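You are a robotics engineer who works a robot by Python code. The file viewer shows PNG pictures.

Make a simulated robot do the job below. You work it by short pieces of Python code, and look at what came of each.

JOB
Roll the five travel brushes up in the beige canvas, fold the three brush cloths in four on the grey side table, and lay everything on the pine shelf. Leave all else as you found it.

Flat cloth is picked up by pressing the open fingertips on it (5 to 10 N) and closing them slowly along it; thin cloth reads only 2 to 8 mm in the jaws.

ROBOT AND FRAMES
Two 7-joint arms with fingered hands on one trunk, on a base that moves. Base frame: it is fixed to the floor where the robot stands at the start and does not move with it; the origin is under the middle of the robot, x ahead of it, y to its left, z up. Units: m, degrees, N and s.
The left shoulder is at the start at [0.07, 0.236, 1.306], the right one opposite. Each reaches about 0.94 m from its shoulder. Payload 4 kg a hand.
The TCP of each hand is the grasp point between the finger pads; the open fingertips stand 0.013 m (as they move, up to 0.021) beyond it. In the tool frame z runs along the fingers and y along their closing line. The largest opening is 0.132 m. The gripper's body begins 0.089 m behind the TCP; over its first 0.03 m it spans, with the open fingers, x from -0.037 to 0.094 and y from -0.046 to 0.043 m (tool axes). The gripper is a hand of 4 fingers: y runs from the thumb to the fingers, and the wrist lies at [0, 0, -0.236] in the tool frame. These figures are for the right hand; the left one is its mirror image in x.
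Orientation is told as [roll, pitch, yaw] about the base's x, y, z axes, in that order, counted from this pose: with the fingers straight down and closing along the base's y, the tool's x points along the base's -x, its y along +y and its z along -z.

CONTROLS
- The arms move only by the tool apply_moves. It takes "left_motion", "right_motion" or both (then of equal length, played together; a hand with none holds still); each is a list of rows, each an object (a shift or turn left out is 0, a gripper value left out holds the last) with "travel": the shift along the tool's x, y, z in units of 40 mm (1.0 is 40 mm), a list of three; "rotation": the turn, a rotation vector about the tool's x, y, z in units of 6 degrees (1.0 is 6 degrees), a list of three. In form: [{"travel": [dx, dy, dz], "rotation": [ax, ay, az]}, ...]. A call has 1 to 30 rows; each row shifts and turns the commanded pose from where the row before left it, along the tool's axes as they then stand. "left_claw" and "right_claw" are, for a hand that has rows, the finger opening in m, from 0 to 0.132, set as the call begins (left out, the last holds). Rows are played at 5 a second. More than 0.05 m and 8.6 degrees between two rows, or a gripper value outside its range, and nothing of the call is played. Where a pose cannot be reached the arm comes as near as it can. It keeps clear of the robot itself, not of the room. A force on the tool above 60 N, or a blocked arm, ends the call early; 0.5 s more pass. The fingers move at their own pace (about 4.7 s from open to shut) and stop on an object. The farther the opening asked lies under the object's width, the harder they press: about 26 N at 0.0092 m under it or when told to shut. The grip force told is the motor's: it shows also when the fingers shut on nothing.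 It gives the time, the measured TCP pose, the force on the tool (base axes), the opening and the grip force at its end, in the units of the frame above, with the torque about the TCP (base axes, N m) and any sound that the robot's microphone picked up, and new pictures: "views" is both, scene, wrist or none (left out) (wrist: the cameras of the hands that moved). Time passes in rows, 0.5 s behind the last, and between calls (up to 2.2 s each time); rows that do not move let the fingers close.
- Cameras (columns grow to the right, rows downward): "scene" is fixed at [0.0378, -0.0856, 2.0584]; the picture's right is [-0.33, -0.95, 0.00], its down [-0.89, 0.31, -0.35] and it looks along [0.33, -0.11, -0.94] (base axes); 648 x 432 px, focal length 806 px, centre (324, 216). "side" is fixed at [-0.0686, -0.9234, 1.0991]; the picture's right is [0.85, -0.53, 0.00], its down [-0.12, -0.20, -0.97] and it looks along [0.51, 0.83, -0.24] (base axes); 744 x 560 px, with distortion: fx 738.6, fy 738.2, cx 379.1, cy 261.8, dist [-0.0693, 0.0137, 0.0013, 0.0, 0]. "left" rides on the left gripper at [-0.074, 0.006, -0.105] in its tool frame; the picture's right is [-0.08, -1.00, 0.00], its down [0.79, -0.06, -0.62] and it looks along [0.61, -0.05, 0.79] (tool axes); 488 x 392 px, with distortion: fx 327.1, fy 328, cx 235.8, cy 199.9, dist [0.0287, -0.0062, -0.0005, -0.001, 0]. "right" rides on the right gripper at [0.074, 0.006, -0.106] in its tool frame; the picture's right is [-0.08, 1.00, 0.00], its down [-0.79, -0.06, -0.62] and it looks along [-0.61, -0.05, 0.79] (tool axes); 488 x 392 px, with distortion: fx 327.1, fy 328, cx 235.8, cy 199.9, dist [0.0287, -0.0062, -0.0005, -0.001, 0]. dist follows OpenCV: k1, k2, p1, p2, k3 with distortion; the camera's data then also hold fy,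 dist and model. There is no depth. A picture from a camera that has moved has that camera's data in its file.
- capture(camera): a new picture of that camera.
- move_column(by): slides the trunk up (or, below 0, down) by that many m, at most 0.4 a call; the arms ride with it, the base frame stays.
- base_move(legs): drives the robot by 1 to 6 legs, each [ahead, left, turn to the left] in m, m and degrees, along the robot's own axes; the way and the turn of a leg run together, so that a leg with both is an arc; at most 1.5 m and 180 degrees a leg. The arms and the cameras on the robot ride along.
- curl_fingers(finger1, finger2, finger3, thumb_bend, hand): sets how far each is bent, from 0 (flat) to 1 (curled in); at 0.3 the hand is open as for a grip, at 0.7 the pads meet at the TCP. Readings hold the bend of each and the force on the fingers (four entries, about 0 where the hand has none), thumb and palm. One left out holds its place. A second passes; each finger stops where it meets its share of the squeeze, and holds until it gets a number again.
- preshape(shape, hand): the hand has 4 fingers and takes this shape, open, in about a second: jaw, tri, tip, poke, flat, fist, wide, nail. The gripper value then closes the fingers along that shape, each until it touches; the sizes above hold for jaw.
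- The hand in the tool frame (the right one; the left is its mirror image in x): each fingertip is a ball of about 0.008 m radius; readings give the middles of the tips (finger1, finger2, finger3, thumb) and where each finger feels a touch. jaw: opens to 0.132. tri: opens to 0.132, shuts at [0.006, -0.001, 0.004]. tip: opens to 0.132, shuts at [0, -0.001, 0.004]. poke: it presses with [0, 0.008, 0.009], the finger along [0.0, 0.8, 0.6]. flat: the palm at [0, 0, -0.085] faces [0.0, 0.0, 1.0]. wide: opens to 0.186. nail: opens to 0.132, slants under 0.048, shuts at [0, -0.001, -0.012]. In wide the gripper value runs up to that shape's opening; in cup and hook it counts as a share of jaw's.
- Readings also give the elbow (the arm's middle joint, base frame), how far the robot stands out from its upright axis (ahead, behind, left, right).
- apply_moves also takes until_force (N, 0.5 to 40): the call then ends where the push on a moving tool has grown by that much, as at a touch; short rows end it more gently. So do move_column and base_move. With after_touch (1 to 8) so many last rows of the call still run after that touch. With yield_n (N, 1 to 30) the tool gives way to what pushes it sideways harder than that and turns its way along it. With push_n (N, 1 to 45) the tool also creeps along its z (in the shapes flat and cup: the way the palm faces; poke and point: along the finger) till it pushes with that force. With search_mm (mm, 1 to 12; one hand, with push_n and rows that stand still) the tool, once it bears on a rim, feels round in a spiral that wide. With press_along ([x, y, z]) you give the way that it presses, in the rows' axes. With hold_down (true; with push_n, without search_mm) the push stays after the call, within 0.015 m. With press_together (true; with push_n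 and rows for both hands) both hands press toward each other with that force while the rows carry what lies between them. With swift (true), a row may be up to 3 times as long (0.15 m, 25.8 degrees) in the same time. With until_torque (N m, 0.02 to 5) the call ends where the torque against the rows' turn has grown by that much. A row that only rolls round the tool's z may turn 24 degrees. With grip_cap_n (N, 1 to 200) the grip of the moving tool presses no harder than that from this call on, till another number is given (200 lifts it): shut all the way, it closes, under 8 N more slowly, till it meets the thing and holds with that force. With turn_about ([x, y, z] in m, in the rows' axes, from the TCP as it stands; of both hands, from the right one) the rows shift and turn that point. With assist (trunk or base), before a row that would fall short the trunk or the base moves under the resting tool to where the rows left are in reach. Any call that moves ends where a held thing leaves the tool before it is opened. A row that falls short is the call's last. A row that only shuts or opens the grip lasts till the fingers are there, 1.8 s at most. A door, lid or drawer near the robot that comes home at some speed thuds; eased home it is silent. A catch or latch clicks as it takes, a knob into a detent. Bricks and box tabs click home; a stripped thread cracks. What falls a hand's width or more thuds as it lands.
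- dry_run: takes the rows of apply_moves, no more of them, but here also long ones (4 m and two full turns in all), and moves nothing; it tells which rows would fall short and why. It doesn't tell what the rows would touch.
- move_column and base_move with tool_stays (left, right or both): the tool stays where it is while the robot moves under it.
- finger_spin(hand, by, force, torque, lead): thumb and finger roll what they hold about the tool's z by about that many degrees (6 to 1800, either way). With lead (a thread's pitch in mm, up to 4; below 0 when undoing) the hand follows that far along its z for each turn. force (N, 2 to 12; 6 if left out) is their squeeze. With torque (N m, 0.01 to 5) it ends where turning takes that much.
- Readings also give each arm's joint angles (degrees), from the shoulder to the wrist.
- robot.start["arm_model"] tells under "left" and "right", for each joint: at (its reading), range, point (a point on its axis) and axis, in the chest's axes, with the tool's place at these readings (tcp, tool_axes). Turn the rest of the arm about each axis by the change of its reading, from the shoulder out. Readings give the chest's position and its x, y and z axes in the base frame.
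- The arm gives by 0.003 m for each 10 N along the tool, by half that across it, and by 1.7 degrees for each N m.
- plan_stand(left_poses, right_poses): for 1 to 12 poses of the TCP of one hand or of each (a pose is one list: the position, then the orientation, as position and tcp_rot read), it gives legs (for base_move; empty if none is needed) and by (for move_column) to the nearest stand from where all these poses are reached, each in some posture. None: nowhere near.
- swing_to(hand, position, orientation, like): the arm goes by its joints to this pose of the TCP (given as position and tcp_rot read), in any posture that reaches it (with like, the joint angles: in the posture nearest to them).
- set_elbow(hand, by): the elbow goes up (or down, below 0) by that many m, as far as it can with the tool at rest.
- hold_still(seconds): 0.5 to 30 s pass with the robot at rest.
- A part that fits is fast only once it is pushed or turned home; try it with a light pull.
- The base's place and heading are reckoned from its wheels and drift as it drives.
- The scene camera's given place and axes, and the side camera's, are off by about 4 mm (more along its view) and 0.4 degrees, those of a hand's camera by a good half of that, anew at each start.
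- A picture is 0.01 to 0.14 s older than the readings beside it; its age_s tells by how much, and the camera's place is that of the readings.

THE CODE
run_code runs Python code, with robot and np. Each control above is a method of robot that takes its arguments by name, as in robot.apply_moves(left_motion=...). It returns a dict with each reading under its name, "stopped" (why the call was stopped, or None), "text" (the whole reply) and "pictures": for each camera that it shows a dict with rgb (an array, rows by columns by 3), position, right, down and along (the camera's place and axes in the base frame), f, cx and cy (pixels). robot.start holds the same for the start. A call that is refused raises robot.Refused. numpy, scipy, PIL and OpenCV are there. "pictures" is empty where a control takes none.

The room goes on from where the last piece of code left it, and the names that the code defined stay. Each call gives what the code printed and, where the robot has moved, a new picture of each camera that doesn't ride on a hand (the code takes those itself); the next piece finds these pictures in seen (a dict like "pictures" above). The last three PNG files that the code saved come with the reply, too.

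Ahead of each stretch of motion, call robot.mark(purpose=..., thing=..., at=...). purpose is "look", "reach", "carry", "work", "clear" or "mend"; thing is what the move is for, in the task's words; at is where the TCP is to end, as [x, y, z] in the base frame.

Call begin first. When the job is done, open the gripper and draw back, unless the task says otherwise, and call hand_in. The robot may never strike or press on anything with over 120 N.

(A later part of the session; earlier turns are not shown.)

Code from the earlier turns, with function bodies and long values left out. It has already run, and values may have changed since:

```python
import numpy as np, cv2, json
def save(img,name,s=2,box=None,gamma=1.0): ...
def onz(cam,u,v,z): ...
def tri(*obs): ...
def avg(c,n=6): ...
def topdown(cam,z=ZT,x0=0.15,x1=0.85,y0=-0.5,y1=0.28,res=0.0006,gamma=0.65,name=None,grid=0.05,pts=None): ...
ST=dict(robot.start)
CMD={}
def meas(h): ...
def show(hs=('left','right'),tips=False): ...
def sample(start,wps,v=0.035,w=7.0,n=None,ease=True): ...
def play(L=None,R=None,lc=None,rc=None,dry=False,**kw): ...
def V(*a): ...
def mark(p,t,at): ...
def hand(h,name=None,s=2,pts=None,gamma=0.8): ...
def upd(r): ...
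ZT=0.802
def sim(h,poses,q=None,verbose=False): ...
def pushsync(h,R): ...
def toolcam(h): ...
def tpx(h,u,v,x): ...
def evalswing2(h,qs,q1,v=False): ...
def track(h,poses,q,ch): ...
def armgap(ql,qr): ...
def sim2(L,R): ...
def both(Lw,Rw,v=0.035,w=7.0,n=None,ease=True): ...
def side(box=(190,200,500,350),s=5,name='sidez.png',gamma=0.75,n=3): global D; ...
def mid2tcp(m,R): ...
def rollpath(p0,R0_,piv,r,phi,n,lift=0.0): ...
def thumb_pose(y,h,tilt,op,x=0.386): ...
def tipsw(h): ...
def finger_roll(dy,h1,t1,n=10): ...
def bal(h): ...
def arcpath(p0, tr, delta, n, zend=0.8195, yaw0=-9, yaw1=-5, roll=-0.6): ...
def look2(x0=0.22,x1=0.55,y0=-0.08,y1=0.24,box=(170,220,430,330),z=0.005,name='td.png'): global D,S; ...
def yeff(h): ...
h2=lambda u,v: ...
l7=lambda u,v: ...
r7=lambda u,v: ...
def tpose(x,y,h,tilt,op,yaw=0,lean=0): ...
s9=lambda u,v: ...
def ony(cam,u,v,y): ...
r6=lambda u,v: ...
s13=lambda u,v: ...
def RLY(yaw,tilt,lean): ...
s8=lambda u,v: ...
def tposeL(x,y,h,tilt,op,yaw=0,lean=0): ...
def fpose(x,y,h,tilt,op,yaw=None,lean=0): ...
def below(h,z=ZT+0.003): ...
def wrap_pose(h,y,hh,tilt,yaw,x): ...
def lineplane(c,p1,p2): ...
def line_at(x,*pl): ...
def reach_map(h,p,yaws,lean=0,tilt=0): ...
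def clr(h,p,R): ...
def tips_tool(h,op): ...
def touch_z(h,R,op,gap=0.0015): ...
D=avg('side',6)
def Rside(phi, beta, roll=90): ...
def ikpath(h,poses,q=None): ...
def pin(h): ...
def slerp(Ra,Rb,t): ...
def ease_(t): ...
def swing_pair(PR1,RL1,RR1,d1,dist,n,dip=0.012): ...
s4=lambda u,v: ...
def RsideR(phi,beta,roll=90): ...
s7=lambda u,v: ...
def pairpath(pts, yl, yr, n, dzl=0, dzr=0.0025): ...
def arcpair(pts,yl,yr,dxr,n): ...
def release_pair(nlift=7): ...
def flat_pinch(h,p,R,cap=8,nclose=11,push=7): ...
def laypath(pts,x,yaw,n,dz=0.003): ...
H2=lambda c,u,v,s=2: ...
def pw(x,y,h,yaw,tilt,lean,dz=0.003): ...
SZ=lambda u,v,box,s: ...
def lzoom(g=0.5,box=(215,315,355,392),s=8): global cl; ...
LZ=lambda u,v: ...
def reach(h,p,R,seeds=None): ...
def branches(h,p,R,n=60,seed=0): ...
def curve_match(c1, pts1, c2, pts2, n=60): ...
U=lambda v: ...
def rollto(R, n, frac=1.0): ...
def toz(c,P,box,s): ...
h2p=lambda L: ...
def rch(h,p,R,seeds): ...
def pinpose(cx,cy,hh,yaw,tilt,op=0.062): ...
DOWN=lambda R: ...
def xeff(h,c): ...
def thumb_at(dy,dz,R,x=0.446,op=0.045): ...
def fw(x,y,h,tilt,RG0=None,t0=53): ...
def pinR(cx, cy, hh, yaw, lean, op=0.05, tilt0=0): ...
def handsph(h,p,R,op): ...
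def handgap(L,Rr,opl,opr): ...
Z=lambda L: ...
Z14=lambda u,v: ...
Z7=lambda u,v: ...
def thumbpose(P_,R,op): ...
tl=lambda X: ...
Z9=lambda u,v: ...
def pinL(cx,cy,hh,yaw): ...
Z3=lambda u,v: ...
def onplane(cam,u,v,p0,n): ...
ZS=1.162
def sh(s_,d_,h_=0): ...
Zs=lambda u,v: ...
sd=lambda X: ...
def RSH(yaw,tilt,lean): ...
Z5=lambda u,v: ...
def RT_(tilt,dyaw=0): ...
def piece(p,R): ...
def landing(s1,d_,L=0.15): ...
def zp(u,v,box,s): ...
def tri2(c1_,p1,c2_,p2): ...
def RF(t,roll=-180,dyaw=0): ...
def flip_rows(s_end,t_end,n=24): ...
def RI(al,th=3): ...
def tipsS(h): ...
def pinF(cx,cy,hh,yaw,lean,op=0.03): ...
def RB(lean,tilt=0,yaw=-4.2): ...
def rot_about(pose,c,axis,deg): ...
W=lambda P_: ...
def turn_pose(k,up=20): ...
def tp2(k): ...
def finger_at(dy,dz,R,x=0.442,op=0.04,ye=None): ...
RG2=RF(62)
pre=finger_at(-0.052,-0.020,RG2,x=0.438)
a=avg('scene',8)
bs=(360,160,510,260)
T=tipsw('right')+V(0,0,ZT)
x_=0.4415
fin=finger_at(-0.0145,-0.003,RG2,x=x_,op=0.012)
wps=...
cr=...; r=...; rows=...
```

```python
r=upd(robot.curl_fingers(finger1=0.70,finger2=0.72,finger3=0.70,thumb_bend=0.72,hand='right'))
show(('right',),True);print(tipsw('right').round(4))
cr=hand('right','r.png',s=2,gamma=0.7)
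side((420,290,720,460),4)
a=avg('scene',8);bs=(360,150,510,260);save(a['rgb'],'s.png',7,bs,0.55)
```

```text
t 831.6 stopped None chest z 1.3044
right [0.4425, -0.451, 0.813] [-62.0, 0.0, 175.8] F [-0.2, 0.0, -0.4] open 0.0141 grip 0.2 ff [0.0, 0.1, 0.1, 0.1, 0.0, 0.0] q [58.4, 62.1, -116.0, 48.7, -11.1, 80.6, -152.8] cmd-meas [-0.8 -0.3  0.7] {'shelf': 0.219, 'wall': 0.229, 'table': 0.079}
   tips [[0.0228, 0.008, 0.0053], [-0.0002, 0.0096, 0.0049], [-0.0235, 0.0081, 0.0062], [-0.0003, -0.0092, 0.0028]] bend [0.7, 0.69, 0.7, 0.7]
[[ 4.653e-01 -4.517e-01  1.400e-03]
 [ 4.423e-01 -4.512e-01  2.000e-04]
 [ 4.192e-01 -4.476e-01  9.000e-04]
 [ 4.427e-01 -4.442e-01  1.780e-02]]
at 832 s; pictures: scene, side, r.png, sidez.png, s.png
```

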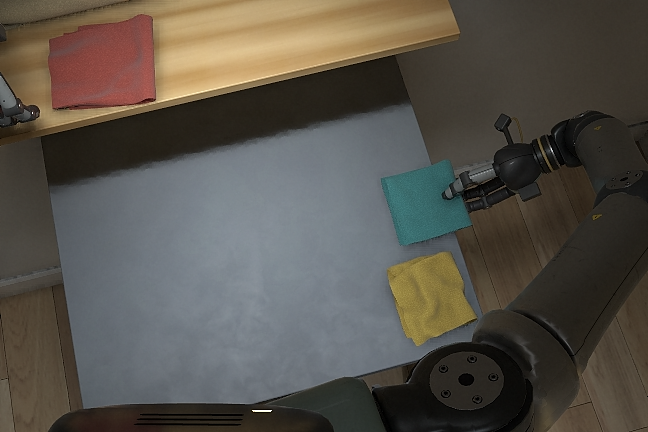

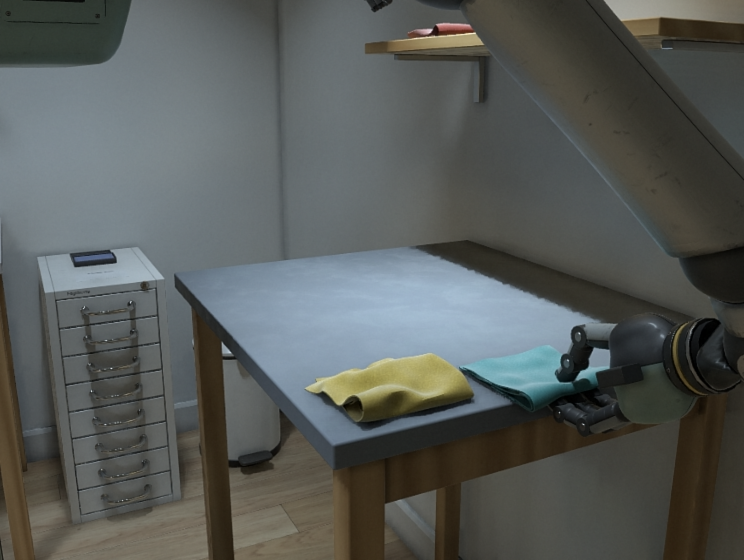

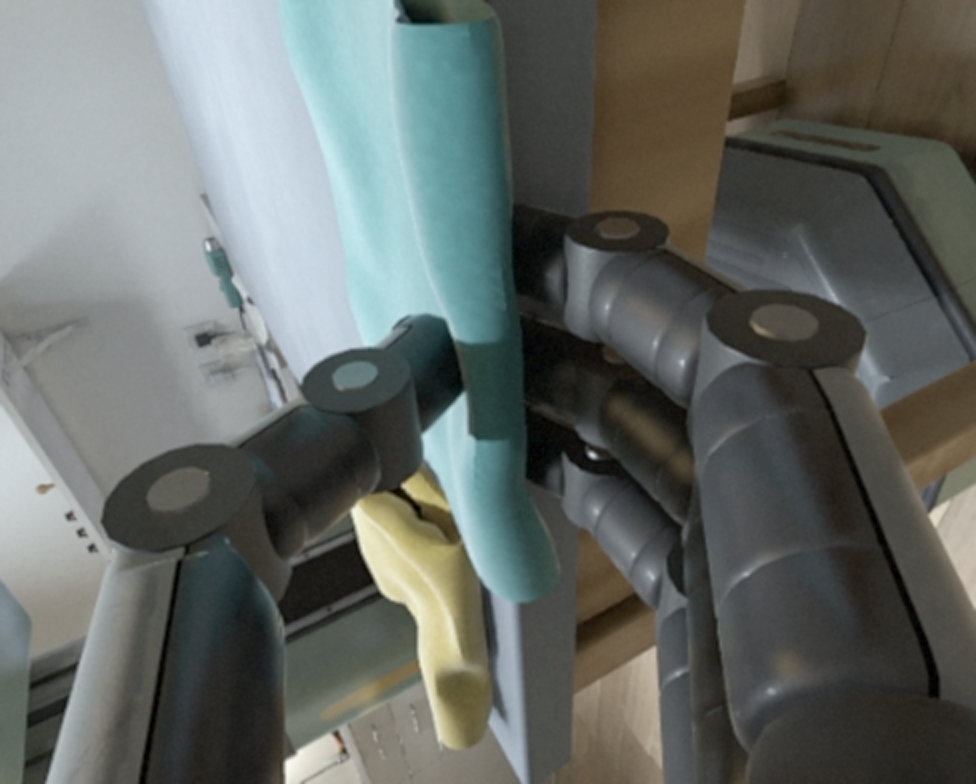

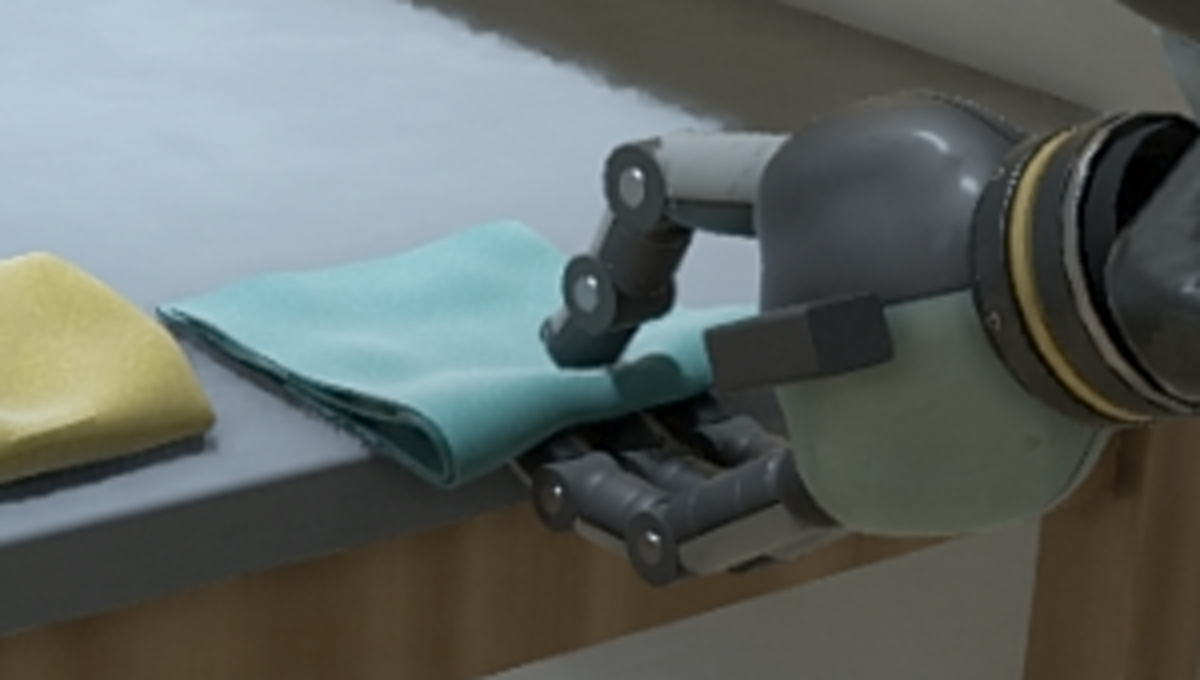

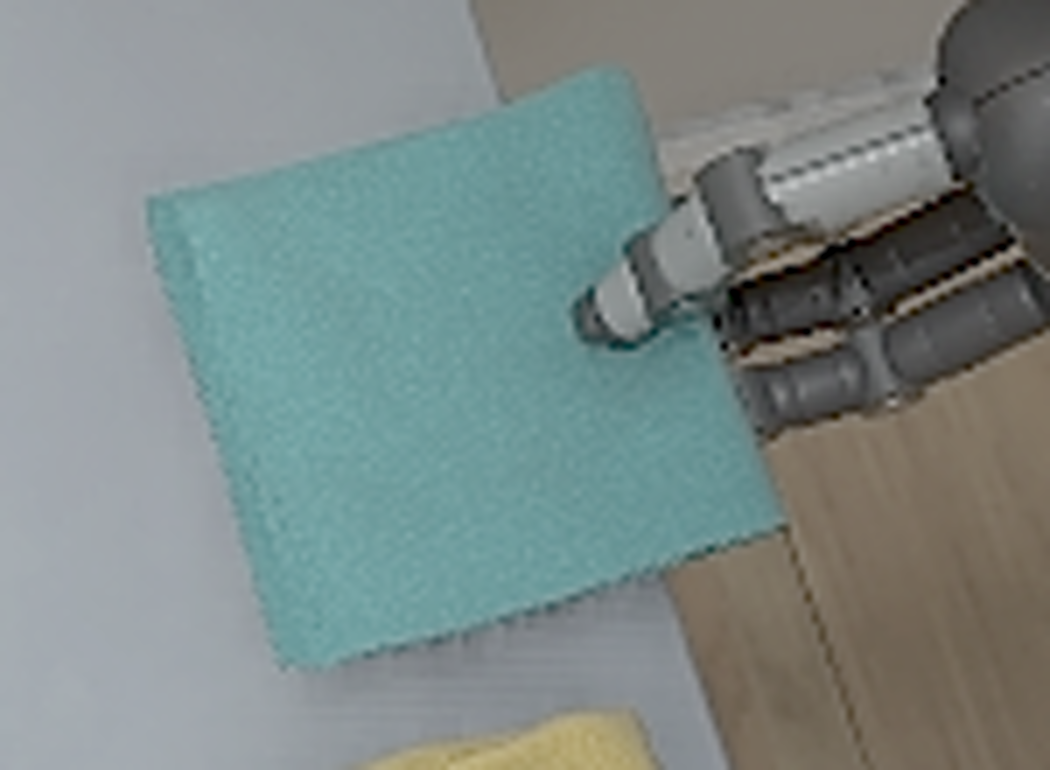

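```python
sd2=[[100,70,-130,110,-50,10,-140],[140,60,-130,100,-60,40,-110],[130,20,-135,70,-50,60,-100],[90,60,-110,100,-70,0,-130]]
for z in (0.95,1.05,1.15,1.25,1.31):
    for (x,y) in ((0.44,-0.36),(0.44,-0.25),(0.47,-0.2),(0.47,-0.1),(0.55,-0.15)):
        o=[]
        for dy in (0,-20):
            tt=None
            for t in (10,18,26,34,42,50):
                q,e,_=rch('right',V(x,y,z),RF(t,-180,dy),sd2)
                if e<0.01: tt=t;break
            o.append(tt)
        print(z,x,y,o)
```

```text
0.95 0.44 -0.36 [10, 10]
0.95 0.44 -0.25 [10, 10]
0.95 0.47 -0.2 [10, 10]
0.95 0.47 -0.1 [10, 10]
0.95 0.55 -0.15 [10, 10]
1.05 0.44 -0.36 [10, 10]
1.05 0.44 -0.25 [10, 10]
1.05 0.47 -0.2 [10, 10]
1.05 0.47 -0.1 [10, 10]
1.05 0.55 -0.15 [10, 10]
1.15 0.44 -0.36 [10, 10]
1.15 0.44 -0.25 [10, 10]
1.15 0.47 -0.2 [10, 10]
1.15 0.47 -0.1 [10, 10]
1.15 0.55 -0.15 [10, 10]
1.25 0.44 -0.36 [42, 18]
1.25 0.44 -0.25 [10, 10]
1.25 0.47 -0.2 [10, 10]
1.25 0.47 -0.1 [10, 10]
1.25 0.55 -0.15 [10, 10]
1.31 0.44 -0.36 [42, 18]
1.31 0.44 -0.25 [10, 10]
1.31 0.47 -0.2 [10, 10]
1.31 0.47 -0.1 [10, 10]
1.31 0.55 -0.15 [10, 10]
at 832 s; pictures: none, as the robot has not moved
```

```python
wA=[(V(0.443,-0.441,0.850),RF(53)),(V(0.444,-0.407,0.895),RF(37)),(V(0.44,-0.365,0.932),RF(22)),(V(0.43,-0.335,0.98),RF(16))]
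wB=[(V(0.418,-0.29,1.08),RF(16,-180,-3)),(V(0.418,-0.235,1.21),RF(17,-180,-6)),(V(0.445,-0.185,1.305),RF(18,-180,-6)),(V(0.54,-0.135,1.32),RF(18,-180,-3)),(sh(0.352,0.083,0.135),RF(18))]
rowsA=sample(CMD['right'],wA,n=14);rowsB=sample(wA[-1],wB,n=26)
q=sim('right',rowsA);q=sim('right',rowsB,q)
d=play(R=rowsA+sample(wA[-1],wB,n=16,ease=False),dry=True)
if 'every row' in d['text']:
    mark('carry','teal brush cloth',sh(0.225,0.083,0.027))
    r=play(R=rowsA)
    show(('right',),True)
    cr=hand('right','r.png',s=2,gamma=0.7)
    side((400,130,640,400),4)
```

```text
sim right end q [ 116.   75. -125.  117.  -67.   13. -134.] err 0.0 {'shelf': 0.05, 'wall': 0.227, 'table': 0.083}
sim right end q [ 133.    8. -131.   54.  -73.   66. -129.] err 0.0 {'shelf': 0.028, 'wall': 0.05, 'table': 0.245}
every row is in reach
right fingertips at the last pose, as now bent (base frame): [[0.668, -0.105, 1.288], [0.645, -0.105, 1.288], [0.622, -0.101, 1.287], [0.646, -0.088, 1.296]]
t 835.3 stopped None chest z 1.3059
right [0.4302, -0.3341, 0.9785] [-15.9, -0.1, 175.6] F [0.1, 0.1, -0.7] open 0.0144 grip 0.2 ff [0.0, 0.1, 0.0, 0.1, 0.1, 0.0] q [109.8, 75.8, -117.4, 118.1, -68.9, 11.3, -133.3] cmd-meas [-0.2 -0.9  1.5] {'shelf': 0.051, 'wall': 0.25, 'table': 0.237}
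   tips [[0.0228, 0.008, 0.0053], [0.0001, 0.009, 0.0054], [-0.0235, 0.0081, 0.0062], [-0.0005, -0.0099, 0.0041]] bend [0.7, 0.69, 0.7, 0.7]
at 836 s; pictures: scene, side, r.png, sidez.png
```

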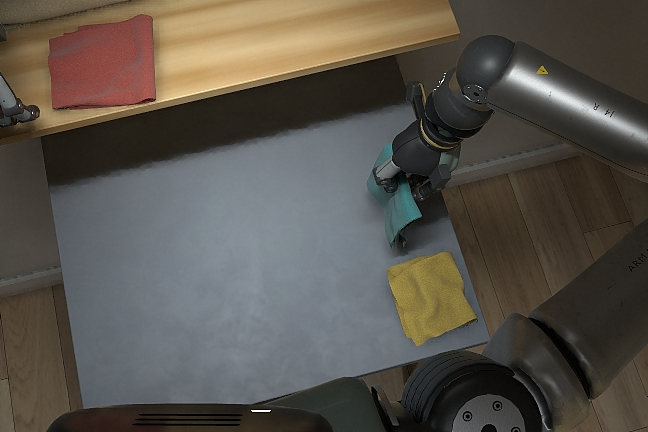

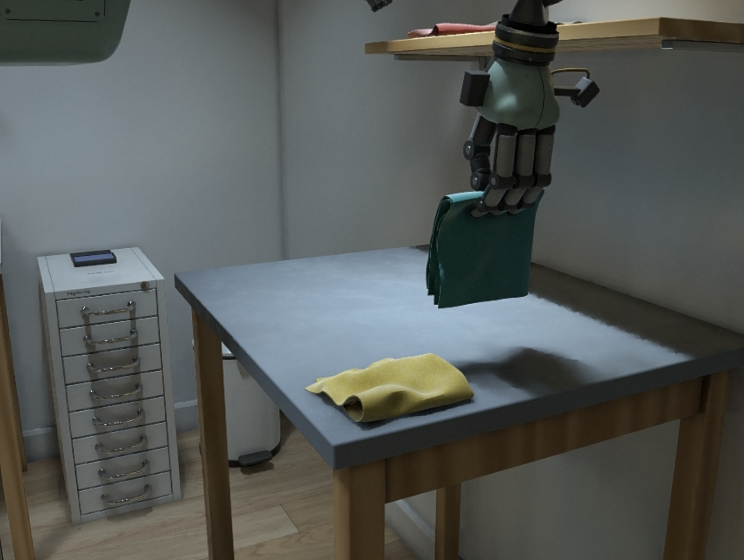

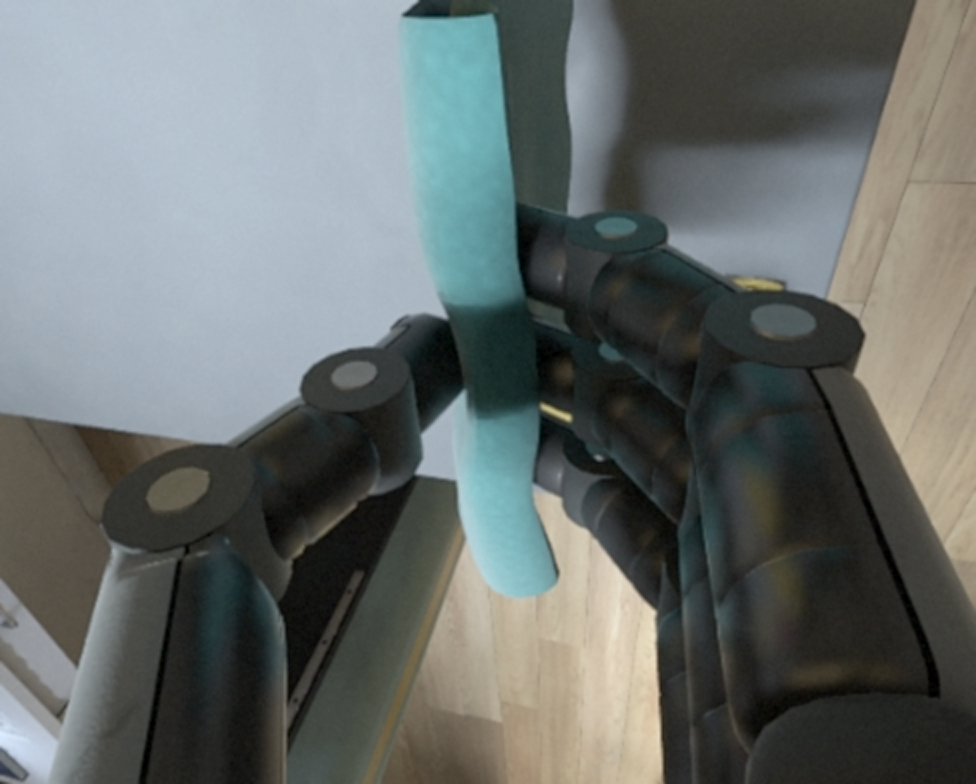

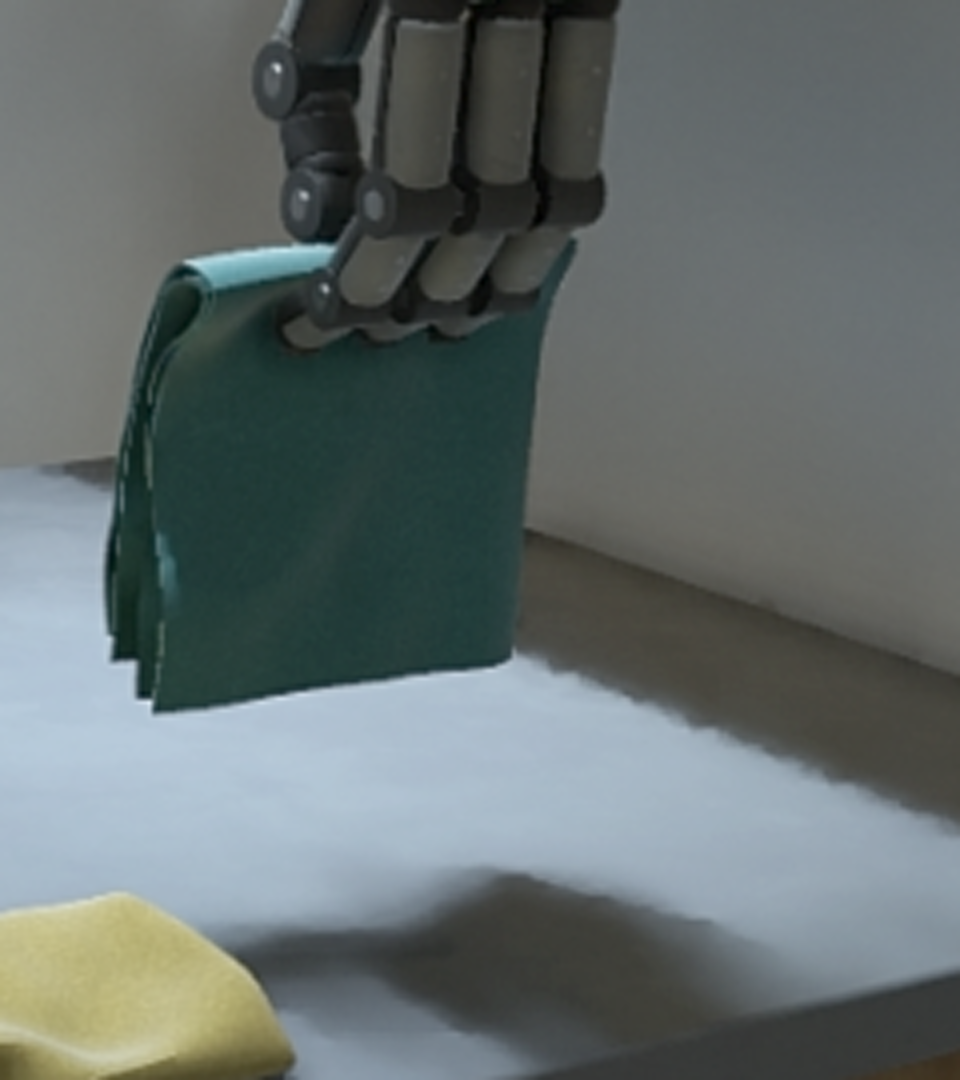

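```python
print([ony(D,*SZ(*p,(400,130),4),y).round(4) for p,y in (((155,712),-0.332),((512,660),-0.34))],meas('right')[0])
wB=[(V(0.412,-0.29,1.08),RF(16,-180,-3)),(V(0.412,-0.235,1.21),RF(17,-180,-6)),(V(0.44,-0.185,1.305),RF(18,-180,-6)),(V(0.54,-0.135,1.32),RF(18,-180,-3)),(sh(0.350,0.083,0.135),RF(18))]
rowsB=sample(CMD['right'],wB,n=27)
q=sim('right',rowsB)
print(min(handgap(CMD['left'],x,0.09,0.004)[0] for x in rowsB))
d=play(R=rowsB,dry=True)
if 'every row' in d['text']:
    r=play(R=rowsB)
    show(('right',),True)
    cl=hand('left','l.png',s=2,gamma=0.7)
    side((420,0,640,60),5)
    a=avg('scene',4);save(a['rgb'],'s.png',6,(40,0,260,125),0.7)
```

```text
[array([ 0.3699, -0.332 ,  0.0698]), array([ 0.4872, -0.34  ,  0.0678])] [ 0.4302 -0.3341  0.9785]
sim right end q [ 133.    9. -131.   55.  -73.   65. -129.] err 0.0 {'shelf': 0.032, 'wall': 0.05, 'table': 0.245}
0.118
every row is in reach
right fingertips at the last pose, as now bent (base frame): [[0.668, -0.107, 1.287], [0.645, -0.106, 1.288], [0.622, -0.103, 1.287], [0.646, -0.088, 1.295]]
t 842.0 stopped None chest z 1.3053
right [0.6446, -0.0983, 1.2967] [-18.0, 0.4, 175.9] F [-0.2, 0.0, -0.7] open 0.0144 grip 0.1 ff [0.1, 0.0, 0.0, 0.0, 0.0, 0.0] q [135.3, 10.6, -132.1, 60.4, -65.8, 64.6, -122.2] cmd-meas [ 0.7 -1.8  0.3] {'shelf': 0.192, 'wall': 0.056, 'table': 0.464}
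   tips [[0.0228, 0.008, 0.0053], [0.0001, 0.009, 0.0054], [-0.0235, 0.0081, 0.0062], [-0.0005, -0.0099, 0.0041]] bend [0.7, 0.69, 0.7, 0.7]
at 843 s; pictures: scene, side, l.png, sidez.png, s.png
```

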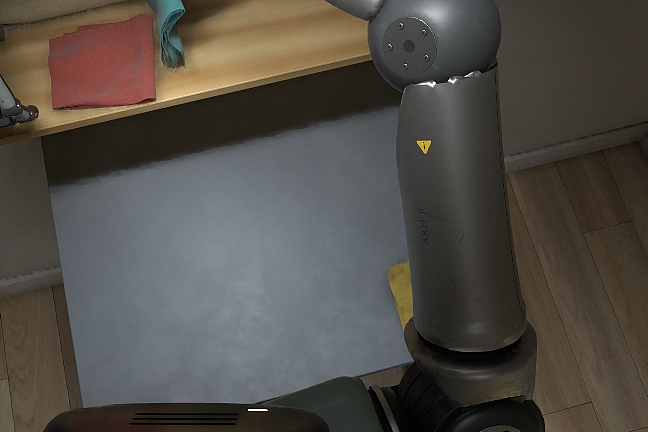

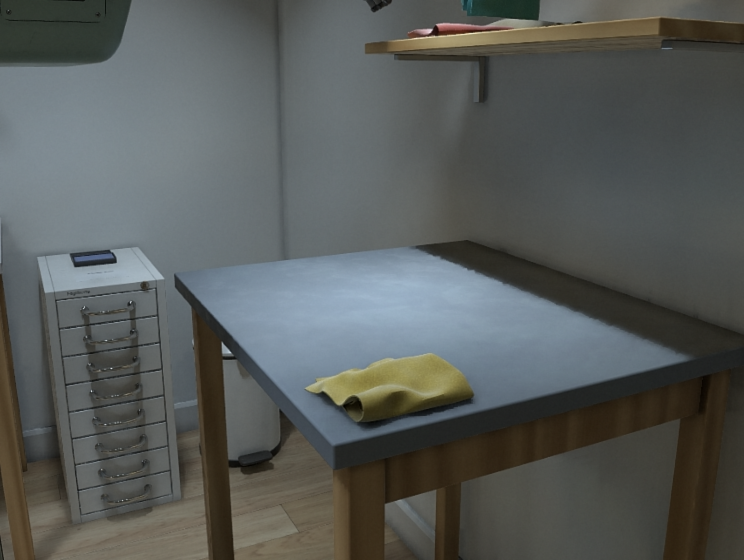

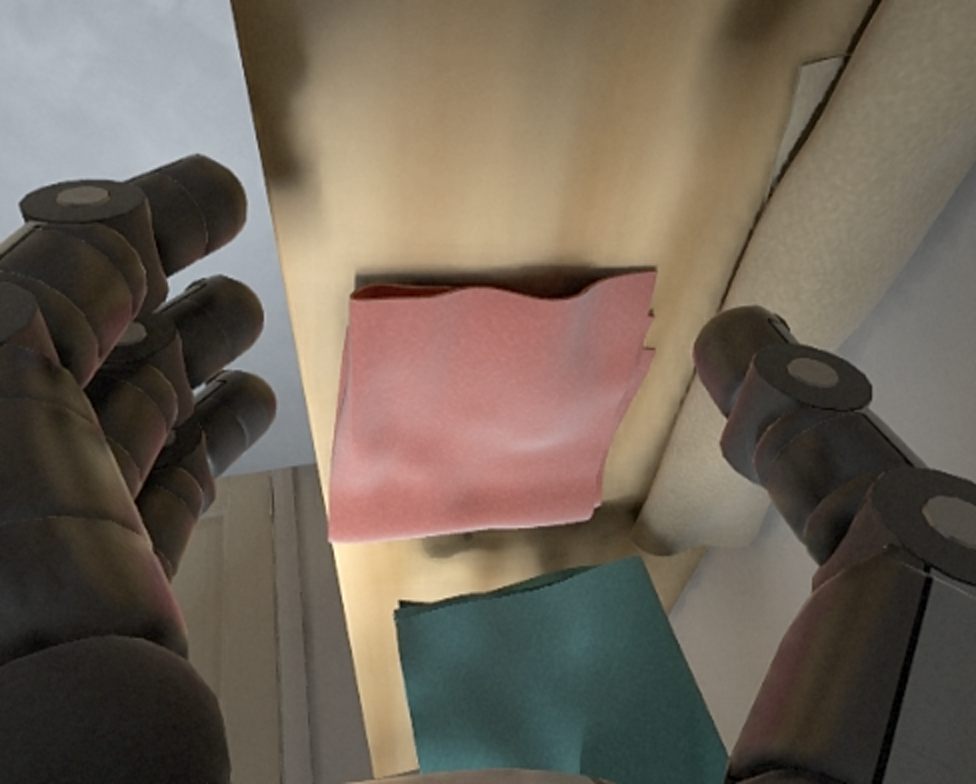

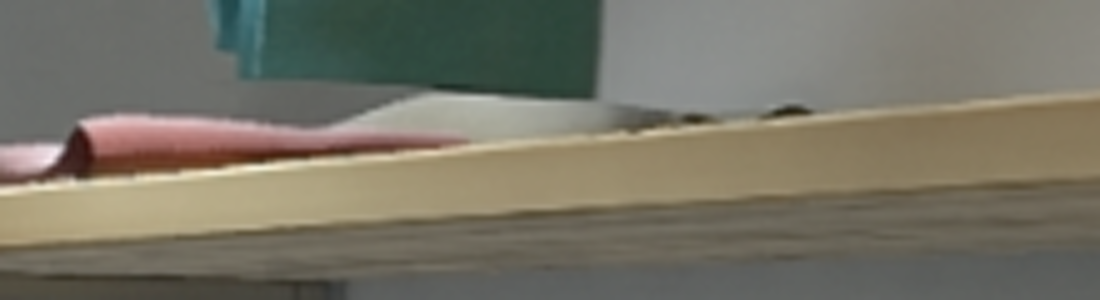

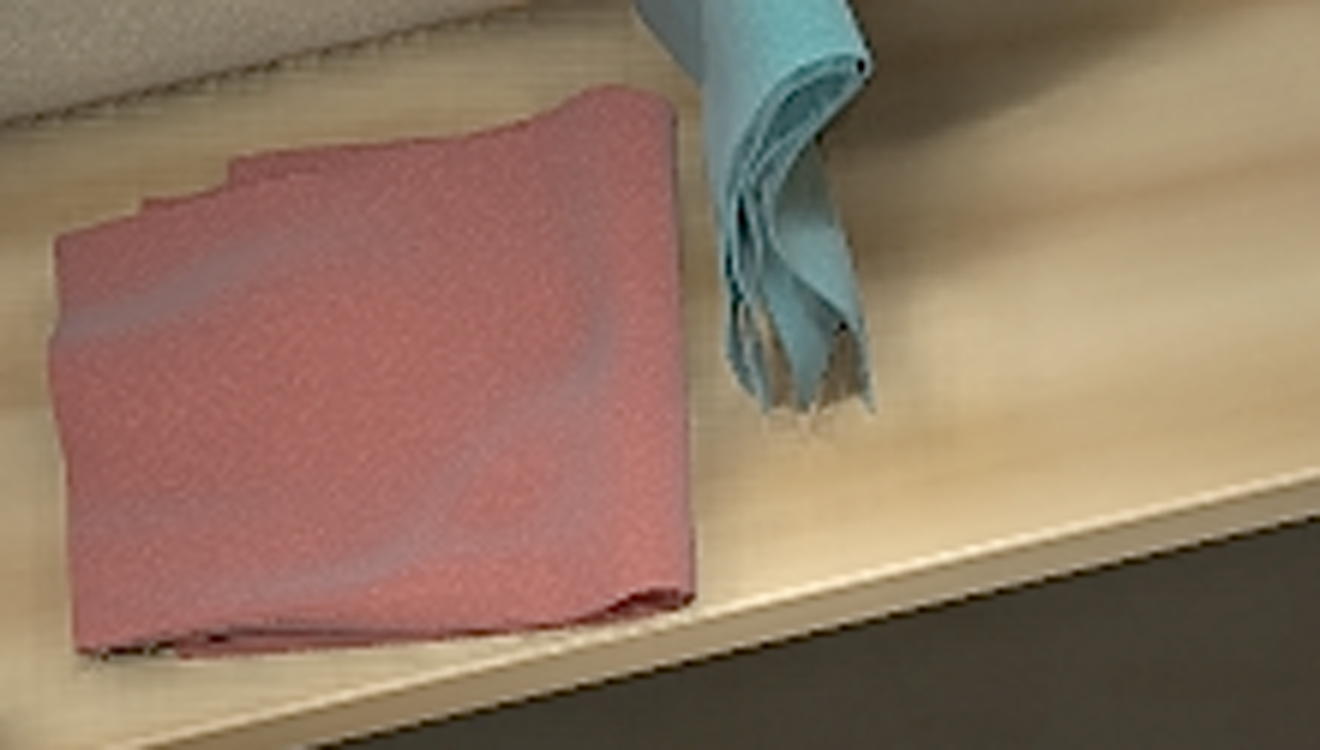

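```python
d_=0.083
wps=[(sh(0.346,d_,0.113),RF(19)),(sh(0.315,d_,0.099),RF(22)),(sh(0.279,d_,0.075),RF(27)),(sh(0.249,d_,0.048),RF(32)),(sh(0.225,d_,0.026),RF(35))]
rows=sample(CMD['right'],wps,n=17)
d=play(R=rows,dry=True)
if 'every row' in d['text']:
    r=play(R=rows)
    show(('right',),True)
    cl=avg('left',5);save(cl['rgb'],'l.png',6,(150,240,340,392),0.7)
    cr=hand('right','r.png',s=2,gamma=0.8)
    a=avg('scene',6);save(a['rgb'],'s.png',7,(140,0,320,110),0.7)
```

```text
every row is in reach
right fingertips at the last pose, as now bent (base frame): [[0.659, -0.229, 1.177], [0.636, -0.229, 1.178], [0.613, -0.225, 1.177], [0.637, -0.214, 1.189]]
t 847.2 stopped None chest z 1.3055
right [0.6363, -0.2241, 1.1868] [-34.9, 0.2, 175.6] F [-0.1, 0.4, 0.0] open 0.0144 grip 0.2 ff [0.0, 0.1, 0.0, 0.0, 0.1, 0.0] q [124.9, 42.1, -125.5, 77.3, -54.5, 52.8, -126.7] cmd-meas [-0.1 -0.7  1.2] {'shelf': 0.068, 'wall': 0.054, 'table': 0.43}
   tips [[0.0228, 0.008, 0.0053], [0.0001, 0.009, 0.0054], [-0.0235, 0.0081, 0.0062], [-0.0005, -0.0099, 0.0041]] bend [0.7, 0.69, 0.7, 0.7]
at 847 s; pictures: scene, side, l.png, r.png, s.png
```

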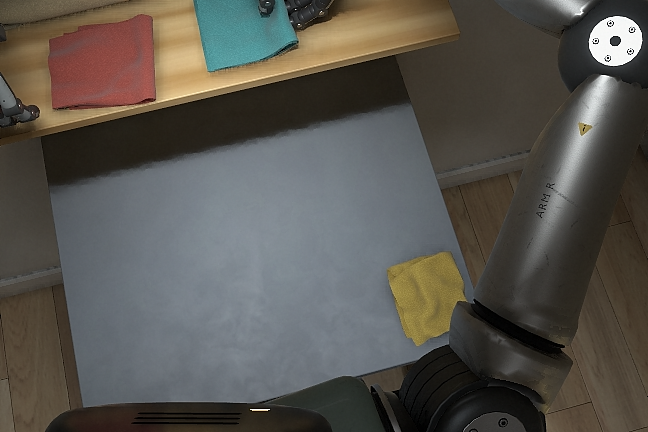

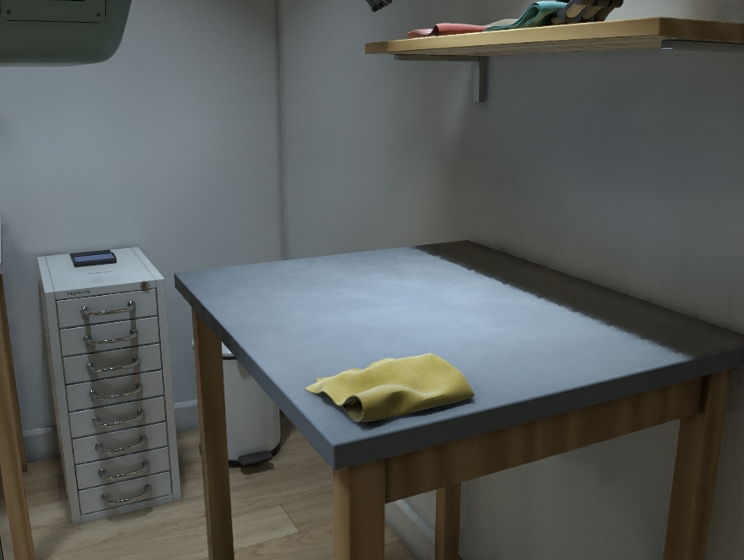

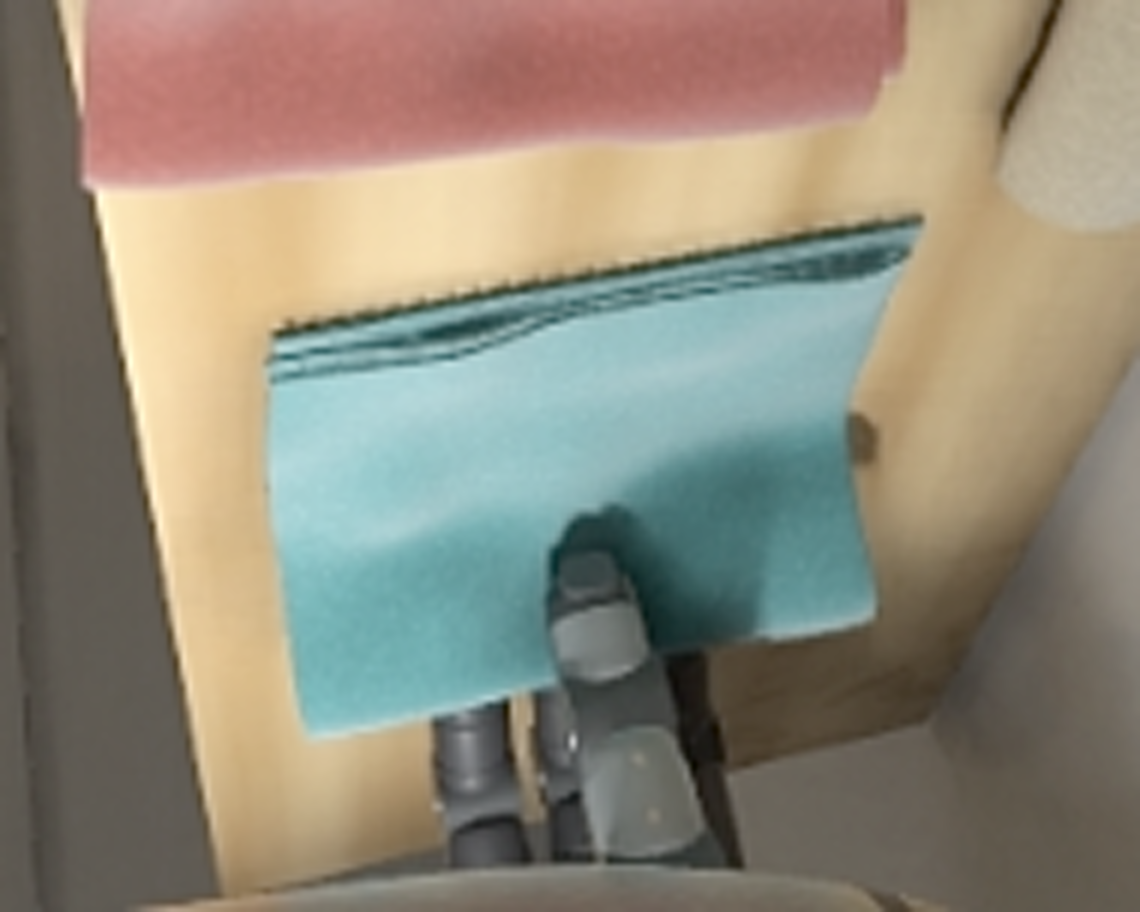

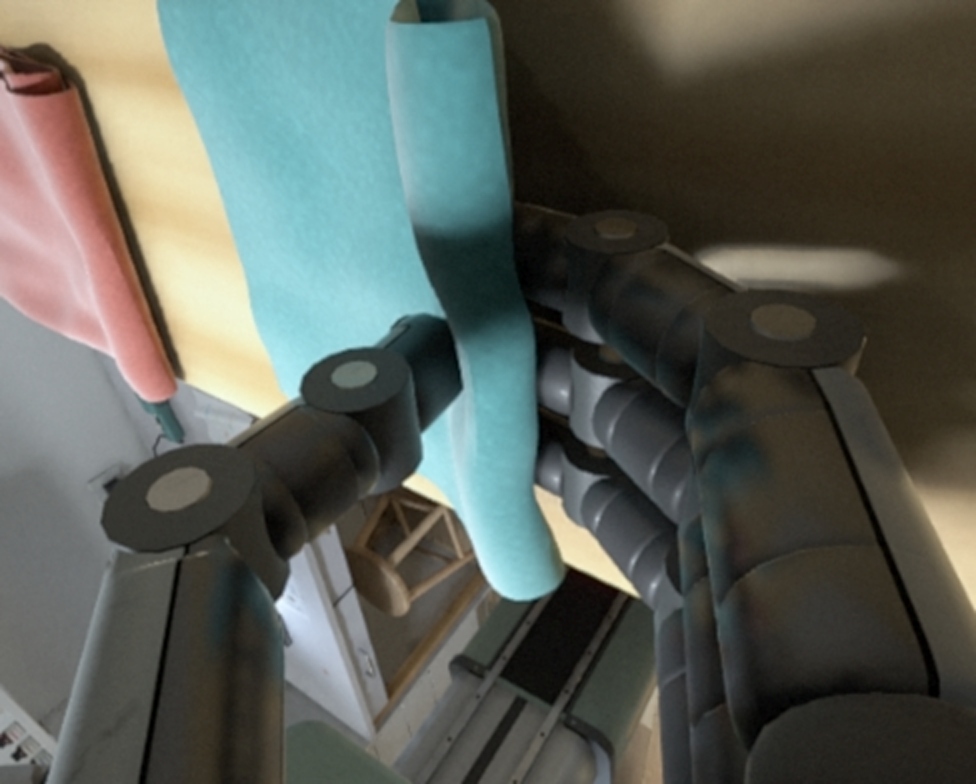

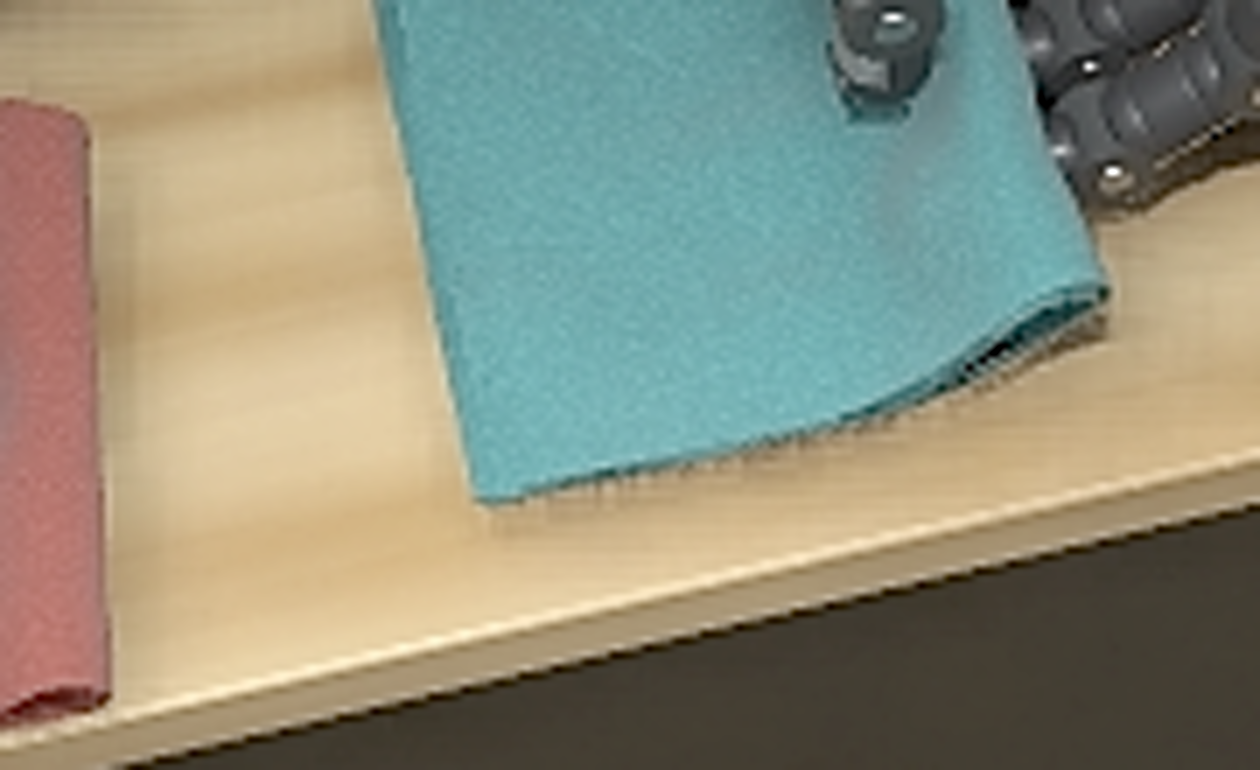

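```python
wps=[(sh(0.217,d_,0.028),RF(31)),(sh(0.195,d_,0.028),RF(25)),(sh(0.172,d_,0.034),RF(23)),(sh(0.155,0.055,0.075),RF(26,-180,-3))]
rows=[(sh(0.2245,d_,0.028),RF(34))]*2;rows+=sample(rows[-1],wps,n=10)
mark('clear','teal brush cloth',rows[-1][0])
d=play(R=rows,dry=True)
if 'every row' in d['text']:
    r=play(R=rows,rc=0.024)
    show(('right',),True)
    cl=avg('left',5);save(cl['rgb'],'l.png',6,(150,240,340,392),0.7)
    side((400,0,680,60),5)
    a=avg('scene',6);save(a['rgb'],'s.png',7,(140,0,320,110),0.7)
```

```text
every row is in reach
right fingertips at the last pose, as now bent (base frame): [[0.625, -0.299, 1.227], [0.602, -0.297, 1.227], [0.579, -0.293, 1.227], [0.604, -0.281, 1.237]]
t 850.1 stopped None chest z 1.3047
right [0.6028, -0.2916, 1.2358] [-25.7, 0.0, 172.8] F [0.3, 0.1, -0.3] open 0.0231 grip 0.0 ff [0.0, 0.0, 0.0, 0.1, 0.0, 0.1] q [135.8, 42.0, -131.0, 76.4, -71.3, 53.6, -136.5] cmd-meas [ 0.3 -0.9  1.2] {'shelf': 0.126, 'wall': 0.085, 'table': 0.464}
   tips [[0.0229, 0.0202, 0.0048], [-0.0001, 0.0191, 0.0056], [-0.0224, 0.0202, 0.0045], [-0.0004, -0.021, 0.0041]] bend [0.63, 0.63, 0.63, 0.63]
at 850 s; pictures: scene, side, l.png, sidez.png, s.png
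```

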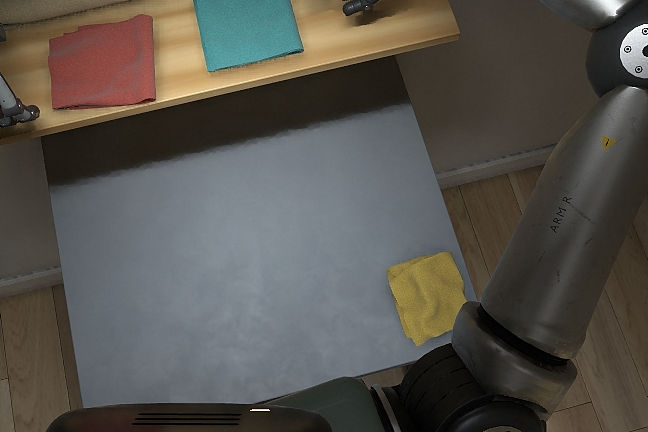

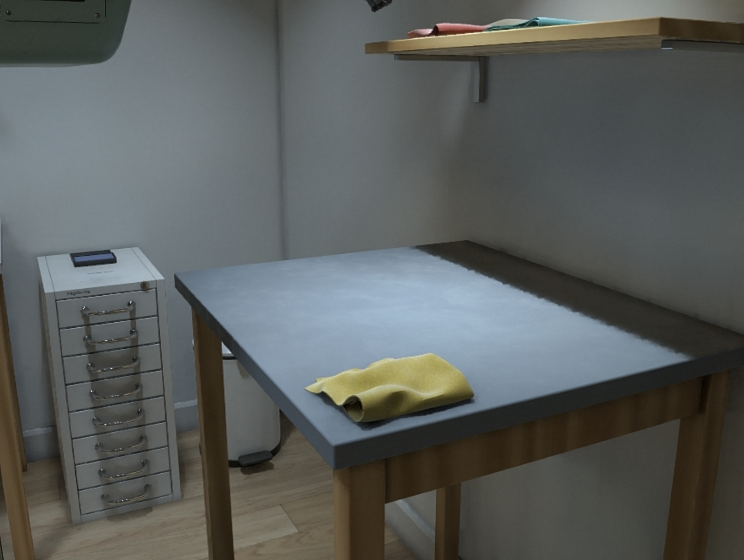

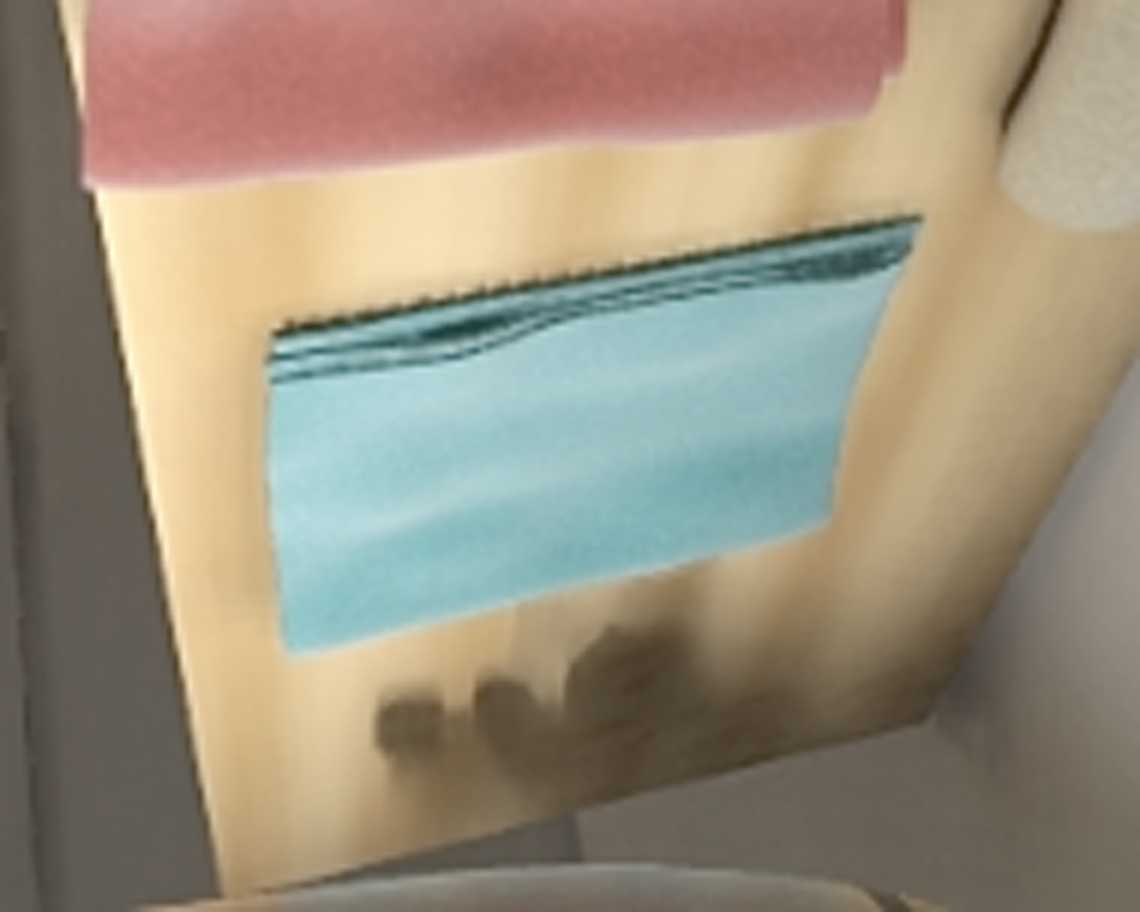

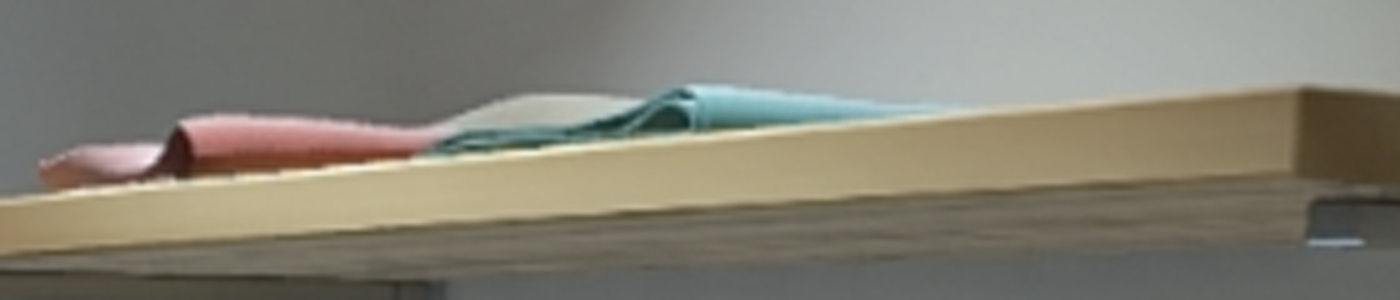

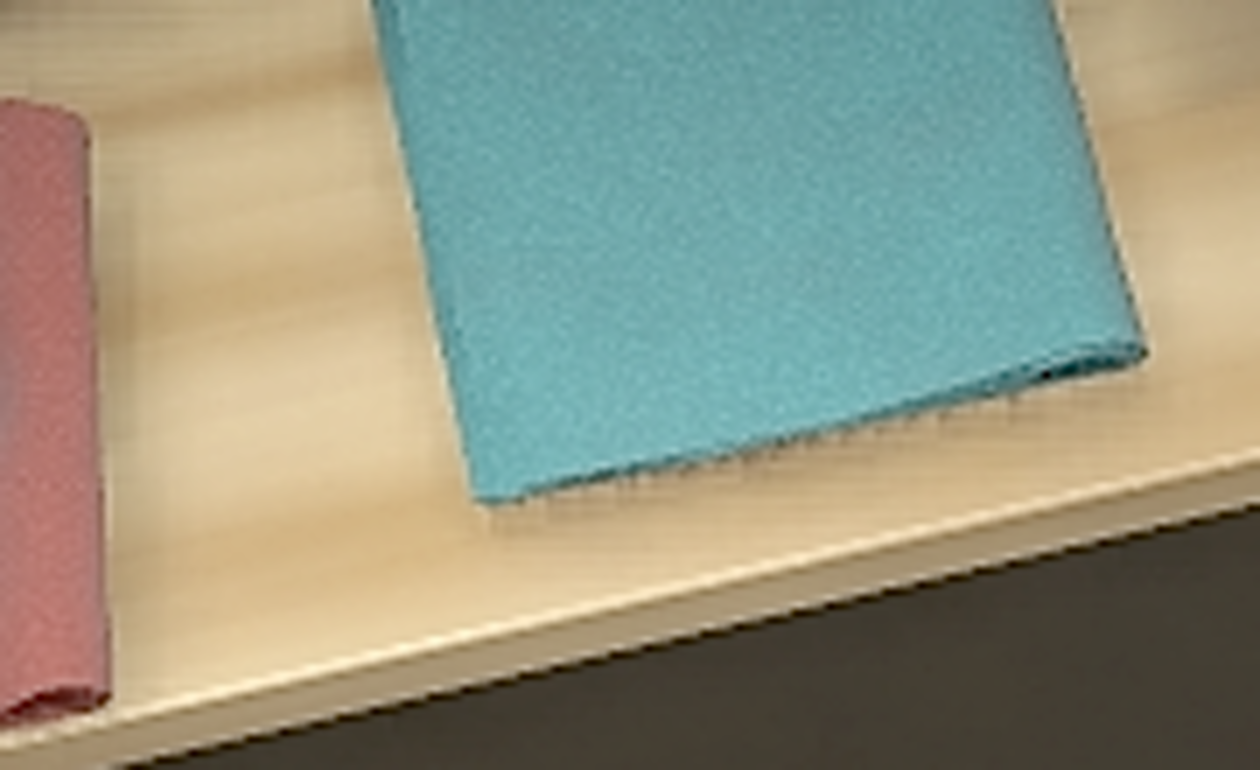

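```python
print('teal fold',np.round(sd(onz(a,*SZ(1145,352,(140,0),7),ZS+0.008)),4),'open',np.round(sd(onz(a,*SZ(478,500,(140,0),7),ZS+0.003)),4))
a=avg('scene',12)
im=topdown(a,ZT+0.008,0.19,0.40,-0.46,-0.25,0.00022,name='t2.png',grid=0.02,gamma=0.8)
side((295,335,495,440),6,n=10,gamma=0.9)
```

```text
teal fold [0.2034 0.0215 0.008 ] open [0.3272 0.0254 0.003 ]
at 850 s; pictures: t2.png, sidez.png
```

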